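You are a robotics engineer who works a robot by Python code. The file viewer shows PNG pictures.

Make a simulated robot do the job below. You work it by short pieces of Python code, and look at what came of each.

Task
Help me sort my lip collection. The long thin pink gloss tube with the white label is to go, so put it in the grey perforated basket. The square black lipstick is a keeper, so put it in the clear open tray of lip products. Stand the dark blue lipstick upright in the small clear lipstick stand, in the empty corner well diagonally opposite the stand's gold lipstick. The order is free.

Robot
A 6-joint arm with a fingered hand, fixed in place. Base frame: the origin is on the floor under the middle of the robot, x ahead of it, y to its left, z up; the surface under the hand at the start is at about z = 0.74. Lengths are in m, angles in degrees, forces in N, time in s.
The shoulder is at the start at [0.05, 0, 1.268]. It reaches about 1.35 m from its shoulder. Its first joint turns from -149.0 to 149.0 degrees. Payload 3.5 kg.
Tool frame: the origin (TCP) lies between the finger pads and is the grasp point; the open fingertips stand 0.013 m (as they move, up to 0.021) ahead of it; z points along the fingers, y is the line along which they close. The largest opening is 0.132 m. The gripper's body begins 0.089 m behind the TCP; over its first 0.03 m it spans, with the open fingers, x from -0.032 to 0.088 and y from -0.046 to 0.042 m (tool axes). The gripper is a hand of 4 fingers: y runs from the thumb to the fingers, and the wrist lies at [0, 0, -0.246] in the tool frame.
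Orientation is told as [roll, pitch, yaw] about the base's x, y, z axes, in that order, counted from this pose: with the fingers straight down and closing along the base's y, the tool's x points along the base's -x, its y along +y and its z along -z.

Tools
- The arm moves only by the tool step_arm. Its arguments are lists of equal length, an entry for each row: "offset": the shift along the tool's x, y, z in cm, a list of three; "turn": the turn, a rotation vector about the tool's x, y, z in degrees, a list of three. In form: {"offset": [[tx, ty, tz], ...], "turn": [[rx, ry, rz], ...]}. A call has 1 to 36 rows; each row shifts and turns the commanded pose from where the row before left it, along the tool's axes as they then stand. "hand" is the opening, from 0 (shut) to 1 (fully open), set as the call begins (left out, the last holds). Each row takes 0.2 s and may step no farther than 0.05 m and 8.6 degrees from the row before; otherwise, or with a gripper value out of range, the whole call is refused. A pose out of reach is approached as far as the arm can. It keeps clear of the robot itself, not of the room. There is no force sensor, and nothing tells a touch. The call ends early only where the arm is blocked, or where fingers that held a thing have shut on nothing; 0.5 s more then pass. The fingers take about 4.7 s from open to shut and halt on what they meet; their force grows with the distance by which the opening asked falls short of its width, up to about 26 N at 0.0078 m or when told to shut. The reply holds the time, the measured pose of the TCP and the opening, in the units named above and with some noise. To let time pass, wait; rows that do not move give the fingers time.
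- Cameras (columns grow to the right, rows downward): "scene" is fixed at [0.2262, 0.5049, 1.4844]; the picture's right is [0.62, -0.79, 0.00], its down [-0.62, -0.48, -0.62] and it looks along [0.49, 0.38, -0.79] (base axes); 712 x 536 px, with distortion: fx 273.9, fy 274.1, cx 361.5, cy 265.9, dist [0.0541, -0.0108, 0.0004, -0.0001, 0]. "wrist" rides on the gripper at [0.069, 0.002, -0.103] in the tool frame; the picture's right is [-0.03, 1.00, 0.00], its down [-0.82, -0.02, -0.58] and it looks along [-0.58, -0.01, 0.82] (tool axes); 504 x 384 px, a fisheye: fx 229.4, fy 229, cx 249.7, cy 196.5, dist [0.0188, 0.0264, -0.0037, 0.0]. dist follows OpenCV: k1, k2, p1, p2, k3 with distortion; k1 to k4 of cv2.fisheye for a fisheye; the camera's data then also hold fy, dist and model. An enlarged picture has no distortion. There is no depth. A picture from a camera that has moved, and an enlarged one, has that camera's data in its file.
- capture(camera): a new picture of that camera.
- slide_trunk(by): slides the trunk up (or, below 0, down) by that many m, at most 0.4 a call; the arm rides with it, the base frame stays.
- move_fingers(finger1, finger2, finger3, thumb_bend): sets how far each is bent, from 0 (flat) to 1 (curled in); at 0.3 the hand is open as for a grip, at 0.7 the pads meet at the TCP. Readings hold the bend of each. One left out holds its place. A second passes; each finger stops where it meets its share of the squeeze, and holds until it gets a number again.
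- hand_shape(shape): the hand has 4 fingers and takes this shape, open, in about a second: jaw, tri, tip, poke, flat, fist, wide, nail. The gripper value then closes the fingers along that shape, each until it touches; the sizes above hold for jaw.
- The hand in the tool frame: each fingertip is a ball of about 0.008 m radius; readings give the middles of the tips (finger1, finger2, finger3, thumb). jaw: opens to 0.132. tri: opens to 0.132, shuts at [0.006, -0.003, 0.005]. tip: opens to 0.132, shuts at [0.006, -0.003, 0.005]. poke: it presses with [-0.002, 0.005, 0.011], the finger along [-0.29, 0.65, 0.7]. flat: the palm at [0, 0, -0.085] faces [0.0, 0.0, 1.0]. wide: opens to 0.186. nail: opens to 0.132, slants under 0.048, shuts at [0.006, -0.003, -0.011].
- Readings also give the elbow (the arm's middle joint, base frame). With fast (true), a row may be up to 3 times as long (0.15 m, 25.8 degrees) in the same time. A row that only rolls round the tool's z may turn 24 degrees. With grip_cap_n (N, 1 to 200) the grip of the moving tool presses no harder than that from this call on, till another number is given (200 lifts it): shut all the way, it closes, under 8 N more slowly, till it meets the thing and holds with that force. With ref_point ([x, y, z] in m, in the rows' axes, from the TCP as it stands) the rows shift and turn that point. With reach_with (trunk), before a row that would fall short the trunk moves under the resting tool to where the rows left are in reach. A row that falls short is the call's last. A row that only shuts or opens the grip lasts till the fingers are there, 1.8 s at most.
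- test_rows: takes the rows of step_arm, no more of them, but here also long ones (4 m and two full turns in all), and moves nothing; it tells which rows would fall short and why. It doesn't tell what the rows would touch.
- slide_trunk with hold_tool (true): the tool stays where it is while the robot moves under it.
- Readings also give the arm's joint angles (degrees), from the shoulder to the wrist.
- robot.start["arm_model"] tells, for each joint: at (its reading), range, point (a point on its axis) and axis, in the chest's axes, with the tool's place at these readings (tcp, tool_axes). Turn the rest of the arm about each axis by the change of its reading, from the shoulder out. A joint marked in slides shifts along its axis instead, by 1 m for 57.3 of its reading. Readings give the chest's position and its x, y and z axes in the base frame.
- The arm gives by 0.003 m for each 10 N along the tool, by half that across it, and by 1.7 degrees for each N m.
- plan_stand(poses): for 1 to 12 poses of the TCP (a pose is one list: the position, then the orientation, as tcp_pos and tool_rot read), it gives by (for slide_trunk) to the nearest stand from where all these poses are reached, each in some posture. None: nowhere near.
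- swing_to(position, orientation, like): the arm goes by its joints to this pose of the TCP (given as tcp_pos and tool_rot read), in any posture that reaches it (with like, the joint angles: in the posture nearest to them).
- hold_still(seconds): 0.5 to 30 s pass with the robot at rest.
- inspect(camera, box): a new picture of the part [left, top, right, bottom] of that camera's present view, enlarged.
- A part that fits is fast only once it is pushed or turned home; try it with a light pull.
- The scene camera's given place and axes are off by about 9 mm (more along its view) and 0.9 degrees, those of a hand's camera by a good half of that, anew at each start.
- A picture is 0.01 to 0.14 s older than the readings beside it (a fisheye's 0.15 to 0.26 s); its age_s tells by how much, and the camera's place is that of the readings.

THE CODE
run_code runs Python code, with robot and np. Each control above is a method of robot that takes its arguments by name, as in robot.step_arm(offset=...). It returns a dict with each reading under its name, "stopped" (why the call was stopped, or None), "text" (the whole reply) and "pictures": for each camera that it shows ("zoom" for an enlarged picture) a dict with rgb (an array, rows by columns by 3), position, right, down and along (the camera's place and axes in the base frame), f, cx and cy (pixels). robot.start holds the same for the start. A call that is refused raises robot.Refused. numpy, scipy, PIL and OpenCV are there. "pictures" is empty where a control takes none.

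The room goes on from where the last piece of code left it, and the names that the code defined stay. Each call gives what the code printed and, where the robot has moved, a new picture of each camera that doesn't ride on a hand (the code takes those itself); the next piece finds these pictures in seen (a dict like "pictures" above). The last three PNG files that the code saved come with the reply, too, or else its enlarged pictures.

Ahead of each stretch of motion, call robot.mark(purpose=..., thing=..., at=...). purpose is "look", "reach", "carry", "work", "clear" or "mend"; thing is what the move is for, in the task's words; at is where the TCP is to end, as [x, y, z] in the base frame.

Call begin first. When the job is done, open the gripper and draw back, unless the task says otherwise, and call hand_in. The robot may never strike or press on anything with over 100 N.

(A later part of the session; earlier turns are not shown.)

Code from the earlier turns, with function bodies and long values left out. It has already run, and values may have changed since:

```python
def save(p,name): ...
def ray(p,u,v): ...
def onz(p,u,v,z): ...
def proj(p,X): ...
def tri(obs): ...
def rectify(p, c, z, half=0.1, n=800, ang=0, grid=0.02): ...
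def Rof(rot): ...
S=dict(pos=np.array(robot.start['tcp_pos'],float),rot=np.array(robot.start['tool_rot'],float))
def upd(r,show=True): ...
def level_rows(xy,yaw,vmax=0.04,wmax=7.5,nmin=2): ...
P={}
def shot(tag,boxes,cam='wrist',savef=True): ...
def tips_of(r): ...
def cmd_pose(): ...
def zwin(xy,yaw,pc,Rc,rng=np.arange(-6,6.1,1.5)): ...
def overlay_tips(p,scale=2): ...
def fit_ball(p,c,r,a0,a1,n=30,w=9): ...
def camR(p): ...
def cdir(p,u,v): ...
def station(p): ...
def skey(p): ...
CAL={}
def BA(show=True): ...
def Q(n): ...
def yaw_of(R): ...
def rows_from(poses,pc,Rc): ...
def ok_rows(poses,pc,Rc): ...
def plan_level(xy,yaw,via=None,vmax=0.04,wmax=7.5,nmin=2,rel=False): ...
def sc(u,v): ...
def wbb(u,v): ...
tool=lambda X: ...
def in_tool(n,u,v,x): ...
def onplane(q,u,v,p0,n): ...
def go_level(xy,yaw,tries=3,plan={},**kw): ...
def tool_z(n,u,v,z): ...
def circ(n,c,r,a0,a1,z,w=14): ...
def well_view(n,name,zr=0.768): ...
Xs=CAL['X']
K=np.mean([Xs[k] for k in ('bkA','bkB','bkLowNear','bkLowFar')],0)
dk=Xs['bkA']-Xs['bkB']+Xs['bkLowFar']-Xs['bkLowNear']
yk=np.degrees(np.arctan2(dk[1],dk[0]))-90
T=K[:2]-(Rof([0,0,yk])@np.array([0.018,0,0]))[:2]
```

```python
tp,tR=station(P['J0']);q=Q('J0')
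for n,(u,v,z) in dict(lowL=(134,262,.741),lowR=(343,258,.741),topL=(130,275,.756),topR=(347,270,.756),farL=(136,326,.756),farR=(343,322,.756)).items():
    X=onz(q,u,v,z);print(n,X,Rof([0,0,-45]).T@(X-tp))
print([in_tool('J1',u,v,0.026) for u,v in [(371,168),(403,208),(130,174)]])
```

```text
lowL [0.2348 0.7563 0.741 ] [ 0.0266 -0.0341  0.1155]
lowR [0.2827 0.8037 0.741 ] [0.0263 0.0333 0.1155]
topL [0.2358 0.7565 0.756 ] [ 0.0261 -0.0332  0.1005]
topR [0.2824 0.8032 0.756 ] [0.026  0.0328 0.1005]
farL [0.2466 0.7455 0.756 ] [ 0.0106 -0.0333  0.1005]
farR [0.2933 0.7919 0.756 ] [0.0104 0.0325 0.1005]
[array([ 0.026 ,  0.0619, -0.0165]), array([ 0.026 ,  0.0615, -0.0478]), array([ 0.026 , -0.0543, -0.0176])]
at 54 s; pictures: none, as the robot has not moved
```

```python
upd(robot.slide_trunk(by=-0.1015))
_=shot('K',[[140,110,350,230],None])
tp,tR=station(P['K0']);print(tp)
```

```text
clock: 55.5
tcp_pos: [0.2774, 0.7601, 0.7567]
tool_rot: [0.0, 0.1, -44.8]
grip_width: 0.0885
shape: jaw
bend: [0.43, 0.43, 0.43, 0.43]
fingertips: [[0.0184, 0.0513, 0.0058], [-0.0176, 0.0524, 0.0047], [-0.0176, -0.0535, 0.0051], [0.0179, -0.0536, 0.0046]]
joint angles: [-73.3, 0.0, 8.9, 9.0, 0.0, -89.9, 28.2]
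elbow: [0.2494, 0.664, 1.0031]
trunk travel left (down, up): [-0.667, 0.303]
chest position: [-0.0001, 0.0004, 1.0016]
chest axes: [[1.0, 0.0, 0.0], [0.0, 1.0, 0.0001], [0.0, -0.0001, 1.0]]
[0.2775 0.76   0.7557]
at 56 s; pictures: scene, K0.png, K1.png
```

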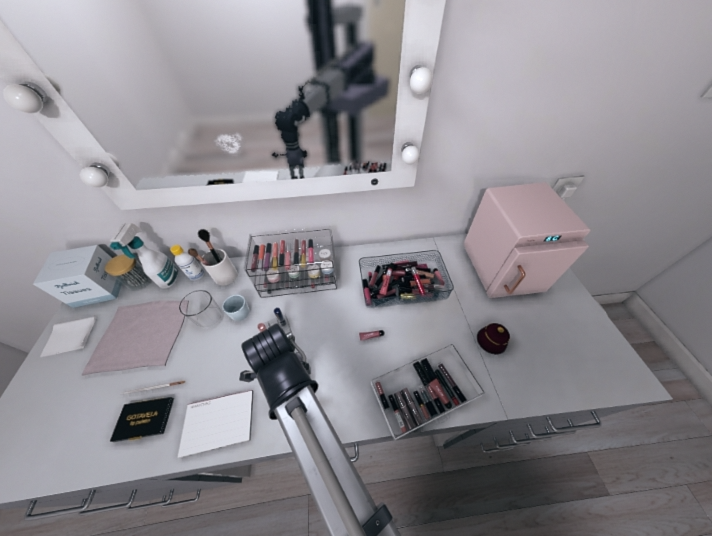

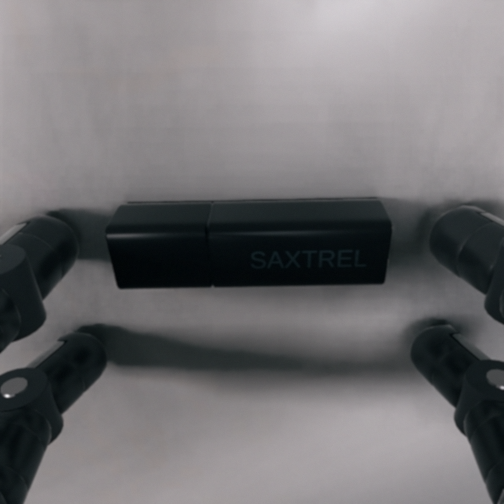

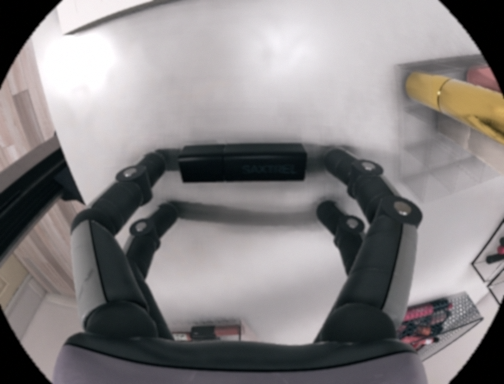

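```python
upd(robot.step_arm(offset=[[0,0,0]],turn=[[0,0,0]],hand=0.40,grip_cap_n=6))
_=shot('L',[[140,110,350,230],None])
```

```text
clock: 57.2
tcp_pos: [0.2774, 0.7601, 0.7566]
tool_rot: [0.0, 0.1, -44.8]
grip_width: 0.0553
shape: jaw
bend: [0.52, 0.6, 0.61, 0.51]
fingertips: [[0.0177, 0.0382, 0.0049], [-0.0176, 0.0251, 0.004], [-0.018, -0.0235, 0.0028], [0.0187, -0.0397, 0.0053]]
joint angles: [-73.3, 0.0, 8.9, 9.0, 0.0, -89.9, 28.2]
elbow: [0.2494, 0.664, 1.0031]
joints allow a turn about the tool's z of: [140.0, -200.0]
trunk travel left (down, up): [-0.667, 0.303]
chest position: [-0.0001, 0.0005, 1.0015]
chest axes: [[1.0, 0.0, 0.0], [0.0, 1.0, 0.0], [0.0, 0.0, 1.0]]
at 57 s; pictures: scene, L0.png, L1.png
```

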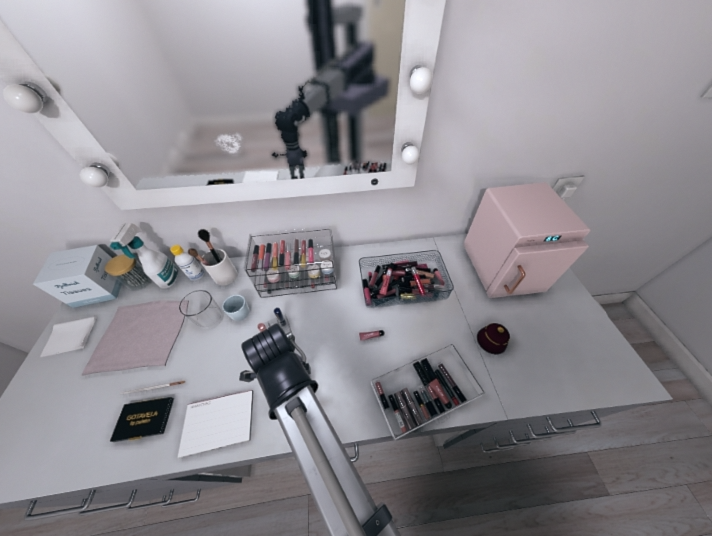

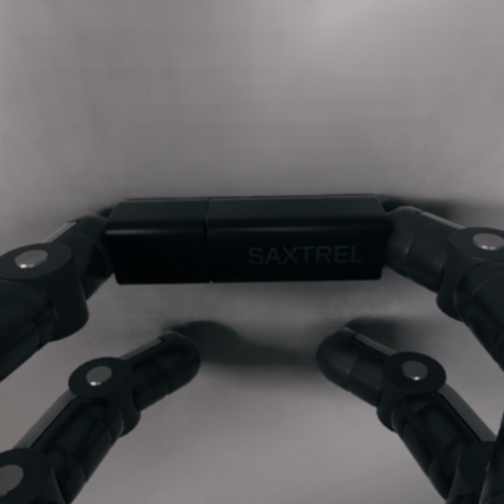

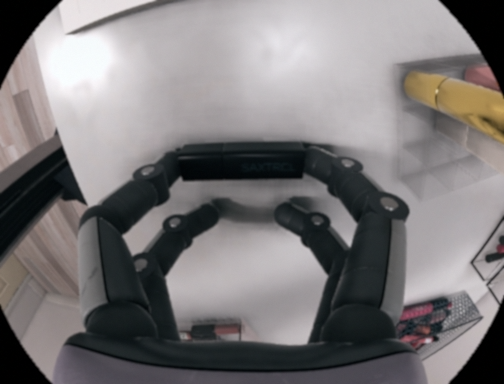

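```python
robot.mark(purpose='carry',thing='square black lipstick',at=[0.277,0.76,0.812])
upd(robot.slide_trunk(by=0.056))
_=shot('M',[[140,110,350,230]])
_=shot('Ms',[[425,338,492,410]],cam='scene')
BR=Xs['trBR'];FRt=Xs['trFR'];mid=(BR+FRt)/2;dd=BR-FRt;yt=np.degrees(np.arctan2(dd[1],dd[0]))-90;Rt=Rof([0,0,yt]);print(mid,yt,np.linalg.norm(dd))
for u,v in [(405,147),(520,322)]: print(Rt.T@(onz(Q('z5'),u,v,0.751)-mid))
print([in_tool('L0',u,v,0.026) for u,v in [(31,259),(490,241)]])
```

```text
clock: 58.3
tcp_pos: [0.2762, 0.76, 0.8116]
tool_rot: [0.1, 0.2, -45.0]
grip_width: 0.0553
shape: jaw
bend: [0.52, 0.6, 0.61, 0.51]
fingertips: [[0.0177, 0.0382, 0.0049], [-0.0176, 0.0251, 0.004], [-0.018, -0.0235, 0.0028], [0.0187, -0.0397, 0.0053]]
joint angles: [-73.3, 0.0, 8.9, 9.0, 0.0, -89.9, 28.2]
elbow: [0.2503, 0.6629, 1.0575]
trunk travel left (down, up): [-0.723, 0.247]
chest position: [0.0017, -0.0001, 1.0589]
chest axes: [[1.0, 0.0, 0.0], [0.0, 1.0, 0.0001], [0.0, -0.0001, 1.0]]
[0.5759 0.4466 0.7697] -29.01213874820636 0.12817125132970855
[0.053  0.0364 0.0187]
[ 0.0489 -0.058   0.0187]
[array([ 0.026 , -0.0455, -0.0155]), array([ 0.026 ,  0.0515, -0.0117])]
at 58 s; pictures: scene, M0.png, Ms0.png
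```

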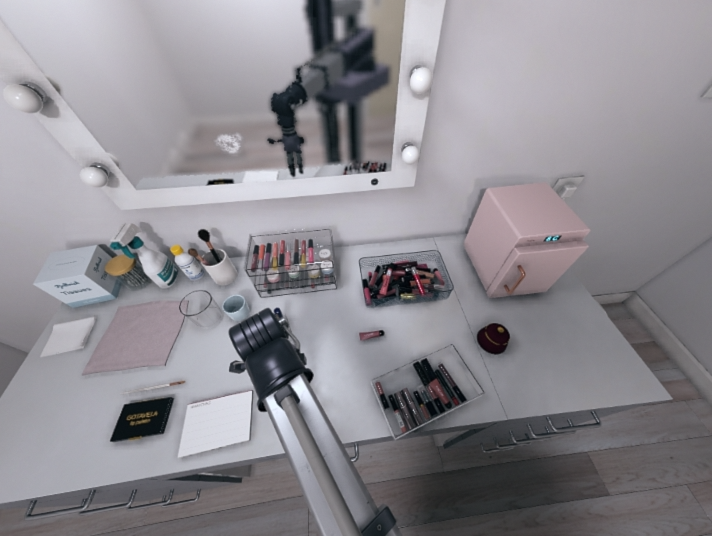

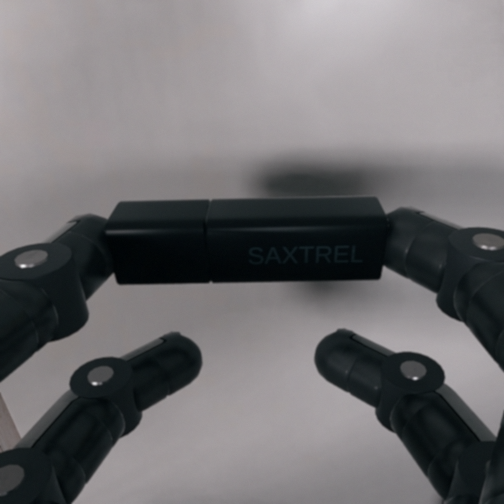

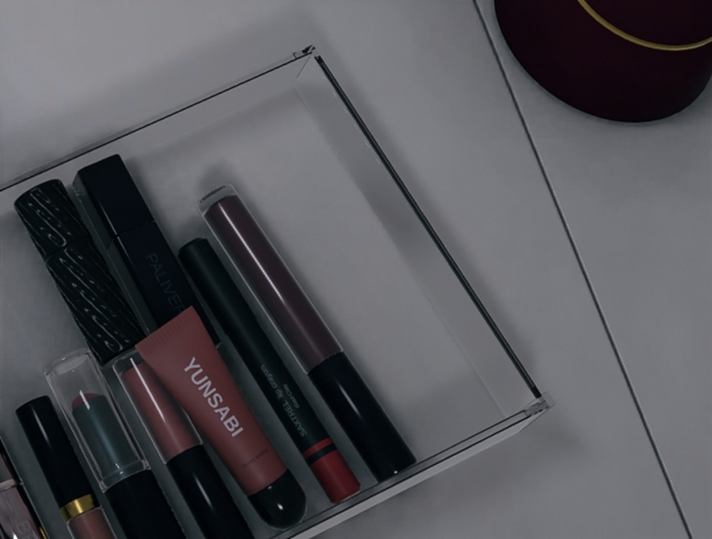

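```python
T=(mid+Rt@np.array([0.002,0.0007,0]))[:2];print(T)
robot.mark(purpose='carry',thing='square black lipstick',at=[float(T[0]),float(T[1]),0.761])
r=go_level(T,yt,plan=dict(vmax=0.035))
_=shot('N',[[125,60,365,240],None])
```

```text
[0.5745 0.4482]
n 19 dz [-0.   0.   0.   0.   1.   1.   1.   0.   1.   0.   0.  -0.  -1.  -2.
 -2.  -3.  -2.  -2.  -1.5] True
fell short at [0.5656, 0.4567, 0.8116]
n 2 dz [ 0. -1.] True
clock: 63.0
tcp_pos: [0.5736, 0.4493, 0.8111]
tool_rot: [-0.3, 0.1, -29.4]
grip_width: 0.0553
shape: jaw
bend: [0.52, 0.6, 0.61, 0.51]
fingertips: [[0.0177, 0.0382, 0.0049], [-0.0174, 0.0249, 0.0041], [-0.018, -0.0235, 0.0028], [0.0187, -0.0397, 0.0053]]
joint angles: [-40.6, 0.0, 6.0, 6.1, -0.1, -90.2, -20.2]
elbow: [0.4991, 0.384, 1.0563]
joints allow a turn about the tool's z of: [190.0, -150.0]
trunk travel left (down, up): [-0.723, 0.247]
chest position: [-0.0006, 0.0007, 1.0582]
chest axes: [[1.0, 0.0001, -0.0001], [-0.0001, 1.0, 0.0001], [0.0001, -0.0001, 1.0]]
at 63 s; pictures: scene, N0.png, N1.png
```

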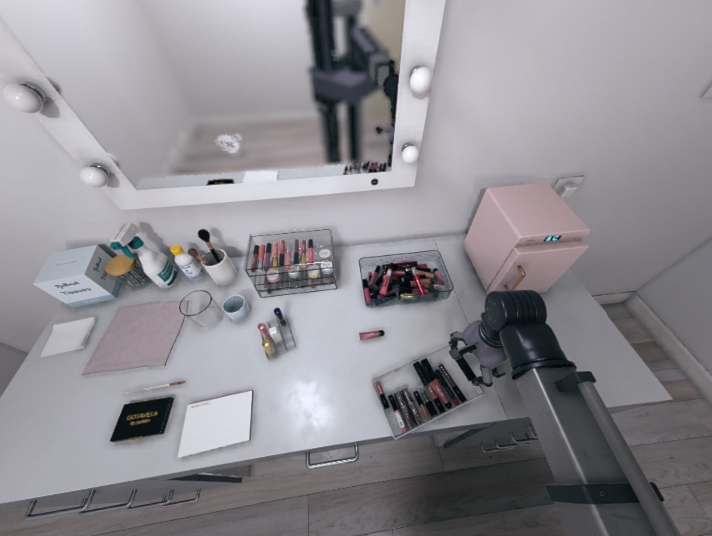

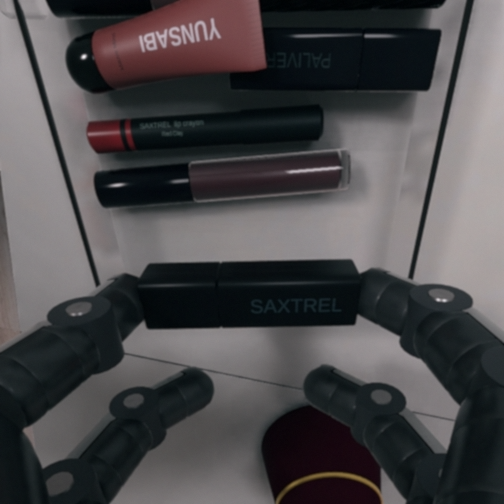

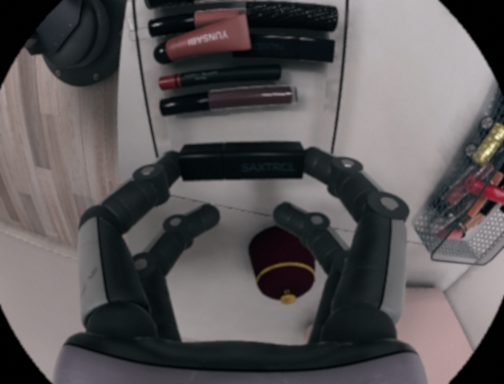

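```python
tp,tR=station(P['N0']);q=Q('N0');Ry=Rof([0,0,S['rot'][2]])
for z in (0.768,0.770,0.772):
    print(z,[ (Ry.T@(onz(q,u,v,z)-tp))[:2] for u,v in [(33,10),(97,283),(470,10),(411,275)]])
print('neighbour edge',[ (Ry.T@(onz(q,u,v,0.751)-tp))[:2] for u,v in [(105,208),(348,189)]])
print('wall by earlier fit',Ry.T@(BR-tp),Ry.T@(FRt-tp))
print(tri([(q,266,70),(Q('z5'),390,217),(Q('d1'),296,288)]))
_=shot('O',[[120,100,200,200],[295,100,385,200]])
_=shot('Os',[[430,315,520,405]],cam='scene')
```

```text
0.768 [array([ 0.0923, -0.0623]), array([ 0.0067, -0.0669]), array([0.0895, 0.0641]), array([0.0078, 0.0632])]
0.77 [array([ 0.0921, -0.0614]), array([ 0.0076, -0.0659]), array([0.0893, 0.0633]), array([0.0087, 0.0624])]
0.772 [array([ 0.0918, -0.0605]), array([ 0.0085, -0.0649]), array([0.0891, 0.0625]), array([0.0096, 0.0616])]
neighbour edge [array([ 0.0325, -0.0626]), array([0.0379, 0.0373])]
wall by earlier fit [-0.0023  0.0628  0.041 ] [-0.0031 -0.0654  0.0415]
(array([0.5085, 0.4918, 0.7573]), array([0.0011, 0.0017, 0.0013]))
at 63 s; pictures: O0.png, O1.png, Os0.png
```

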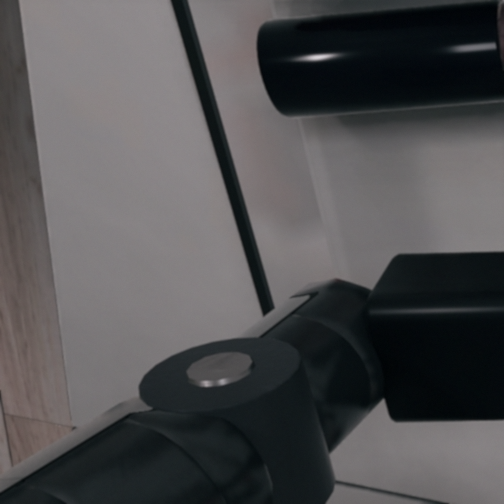

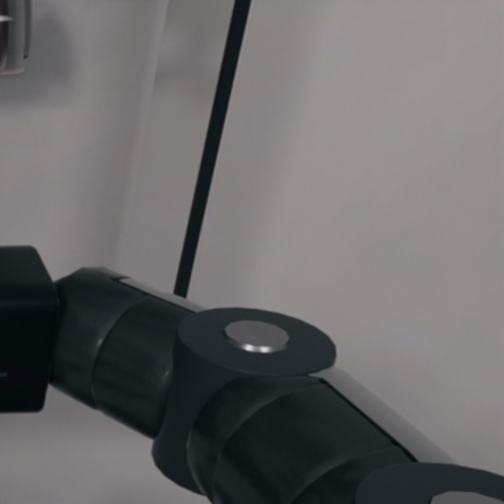

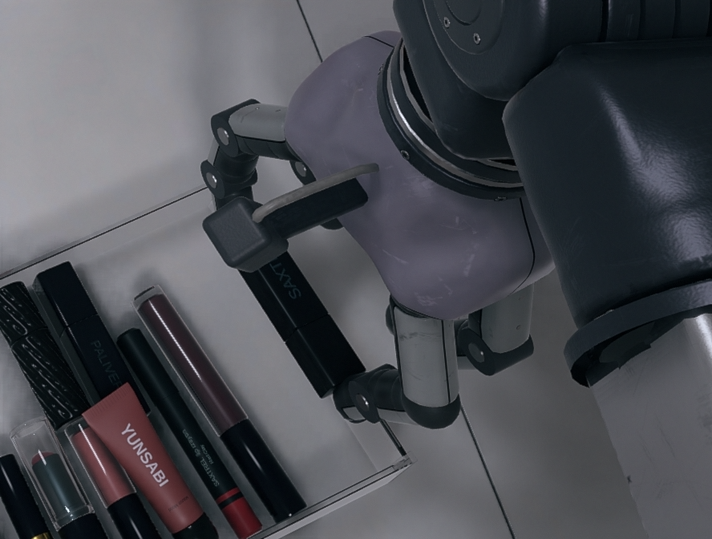

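```python
upd(robot.step_arm(offset=[[0,-0.25,0]],turn=[[0,0,0]]),False);print(S['pos'],Ry.T@(S['pos']-tp))
upd(robot.slide_trunk(by=-0.0515))
_=shot('R',[[105,80,385,260]])
_=shot('Rs',[[425,335,505,410]],cam='scene')
```

```text
[0.5736 0.4469 0.8132] [-0.0006 -0.0022 -0.0023]
clock: 64.7
tcp_pos: [0.5738, 0.4457, 0.7601]
tool_rot: [-0.4, 0.0, -29.4]
grip_width: 0.0553
shape: jaw
bend: [0.52, 0.6, 0.61, 0.51]
fingertips: [[0.0177, 0.0382, 0.0049], [-0.0174, 0.0249, 0.0041], [-0.018, -0.0235, 0.0028], [0.0187, -0.0397, 0.0053]]
joint angles: [-40.6, 0.0, 6.0, 6.0, -0.1, -90.2, -20.2]
elbow: [0.5003, 0.3825, 1.0073]
trunk travel left (down, up): [-0.672, 0.298]
chest position: [0.0, 0.0003, 1.0075]
chest axes: [[1.0, 0.0, 0.0], [0.0, 1.0, 0.0], [0.0, 0.0, 1.0]]
at 65 s; pictures: scene, R0.png, Rs0.png
```

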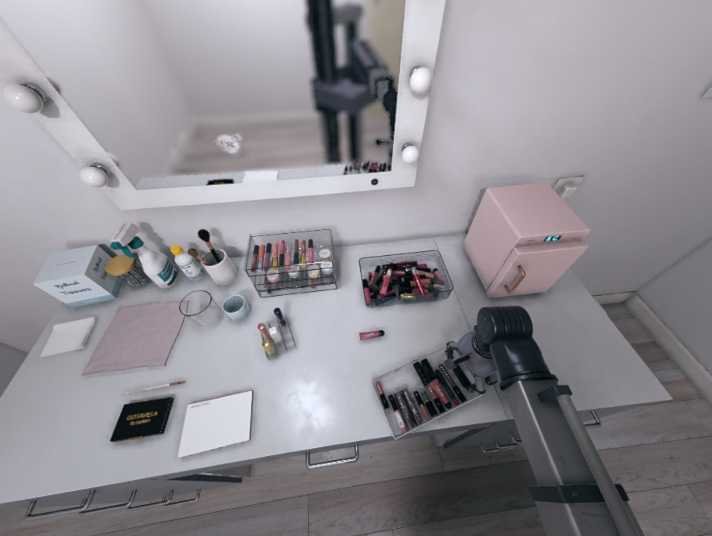

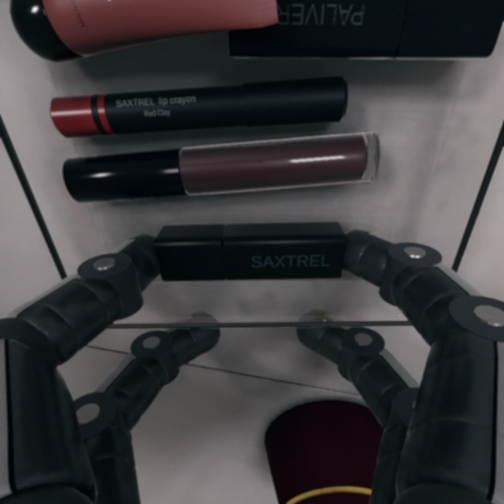

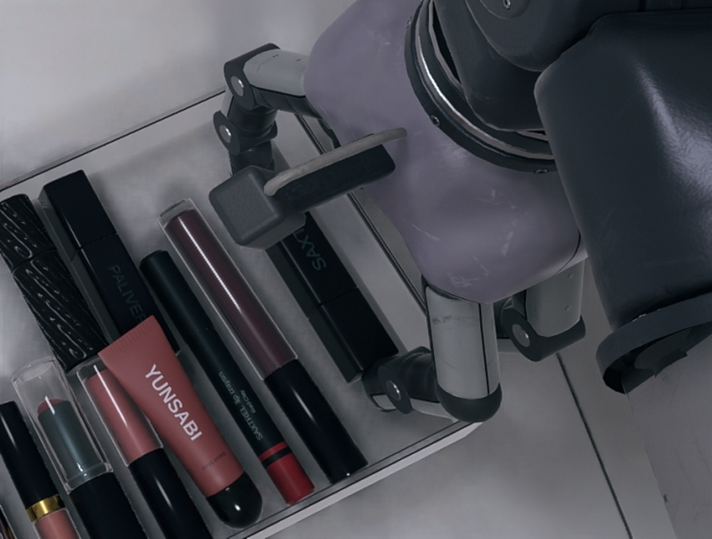

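```python
robot.mark(purpose='clear',thing='square black lipstick',at=[0.574,0.446,0.92])
upd(robot.step_arm(offset=[[0,0,0]],turn=[[0,0,0]],hand=0.55))
_=shot('U',[[105,80,385,260]])
```

```text
clock: 66.1
tcp_pos: [0.5738, 0.4457, 0.7601]
tool_rot: [-0.4, 0.1, -29.4]
grip_width: 0.0724
shape: jaw
bend: [0.48, 0.49, 0.49, 0.48]
fingertips: [[0.0185, 0.0436, 0.0052], [-0.0175, 0.0429, 0.0053], [-0.0188, -0.0438, 0.0053], [0.0177, -0.045, 0.0053]]
joint angles: [-40.6, 0.0, 6.0, 6.0, -0.1, -90.2, -20.2]
elbow: [0.5003, 0.3825, 1.0073]
joints allow a turn about the tool's z of: [190.0, -150.0]
trunk travel left (down, up): [-0.672, 0.298]
chest position: [0.0, 0.0003, 1.0074]
chest axes: [[1.0, 0.0, 0.0], [0.0, 1.0, 0.0], [0.0, 0.0, 1.0]]
at 66 s; pictures: scene, U0.png
```

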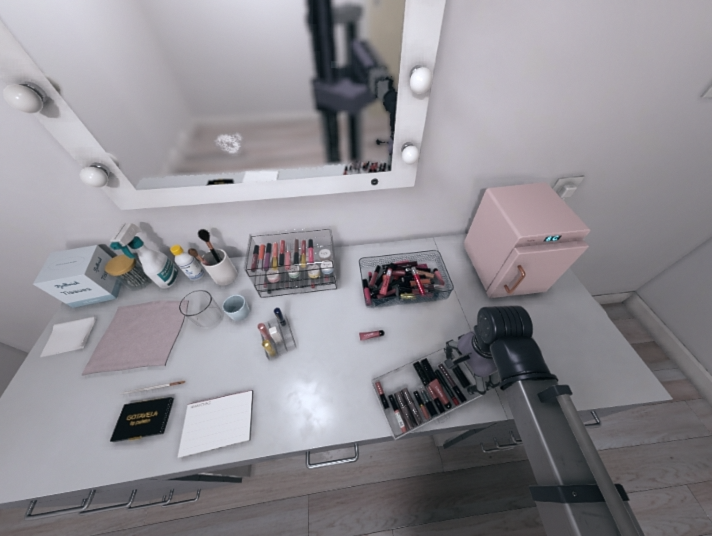

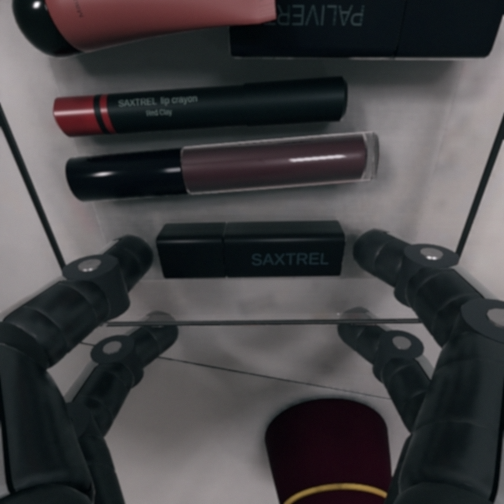

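```python
upd(robot.slide_trunk(by=0.18))
_=shot('V',[[250,300,310,366],[365,335,495,445],[350,240,462,320]],cam='scene')
_=shot('Vw',[None],savef=False)
```

```text
clock: 68.7
tcp_pos: [0.5725, 0.448, 0.9389]
tool_rot: [-0.4, 0.1, -29.4]
grip_width: 0.0726
shape: jaw
bend: [0.48, 0.48, 0.48, 0.48]
fingertips: [[0.0185, 0.0436, 0.0052], [-0.0178, 0.0442, 0.0052], [-0.0188, -0.0438, 0.0053], [0.0177, -0.045, 0.0053]]
joint angles: [-40.6, 0.0, 6.0, 6.0, -0.1, -90.2, -20.2]
elbow: [0.4996, 0.3833, 1.1852]
trunk travel left (down, up): [-0.852, 0.118]
chest position: [0.0009, -0.0003, 1.1865]
chest axes: [[1.0, 0.0, 0.0], [0.0, 1.0, -0.0001], [0.0, 0.0001, 1.0]]
at 69 s; pictures: scene, V0.png, V1.png, V2.png
```

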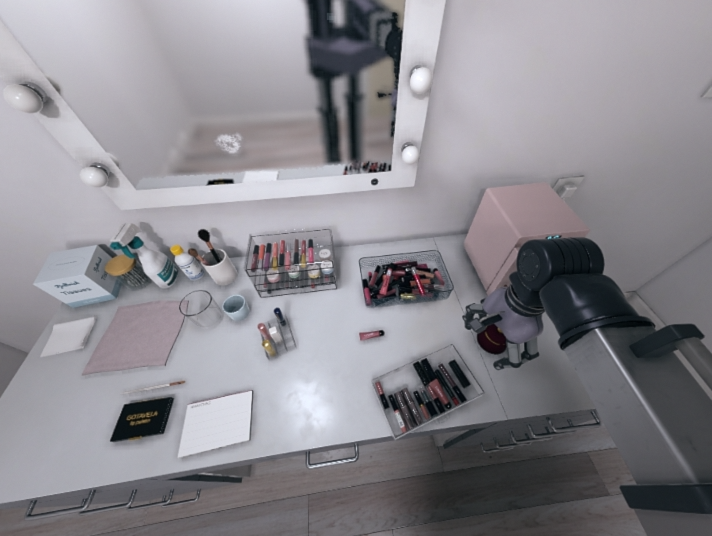

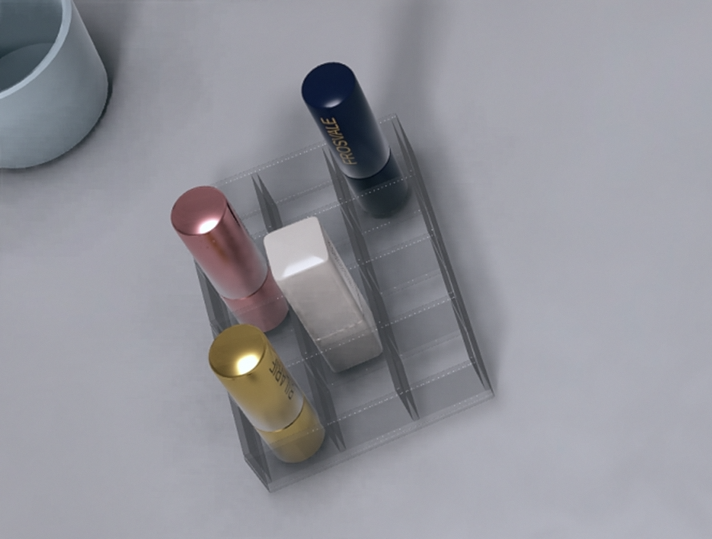

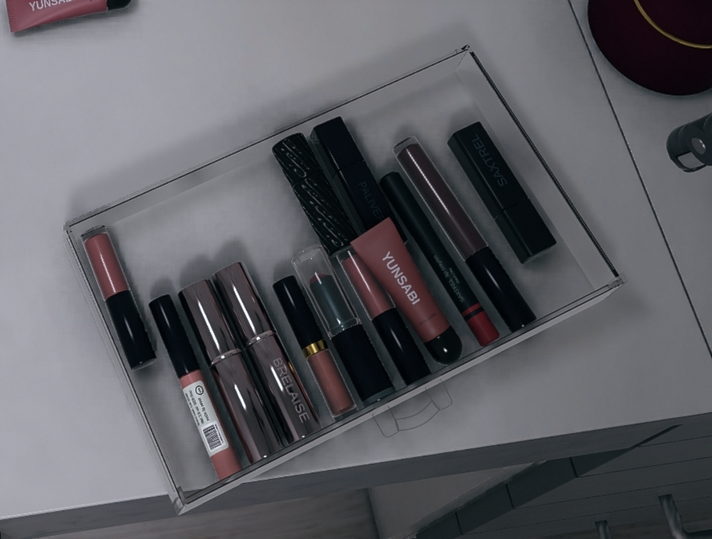

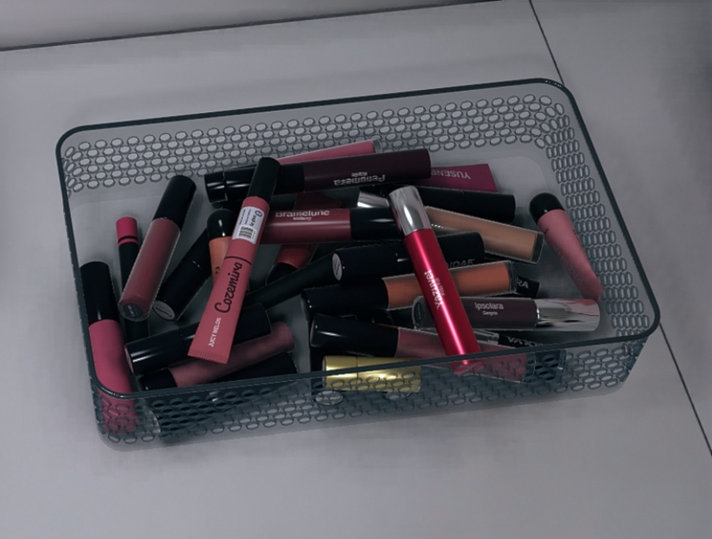

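Request:
hand_in()

```text
Handed in.
```

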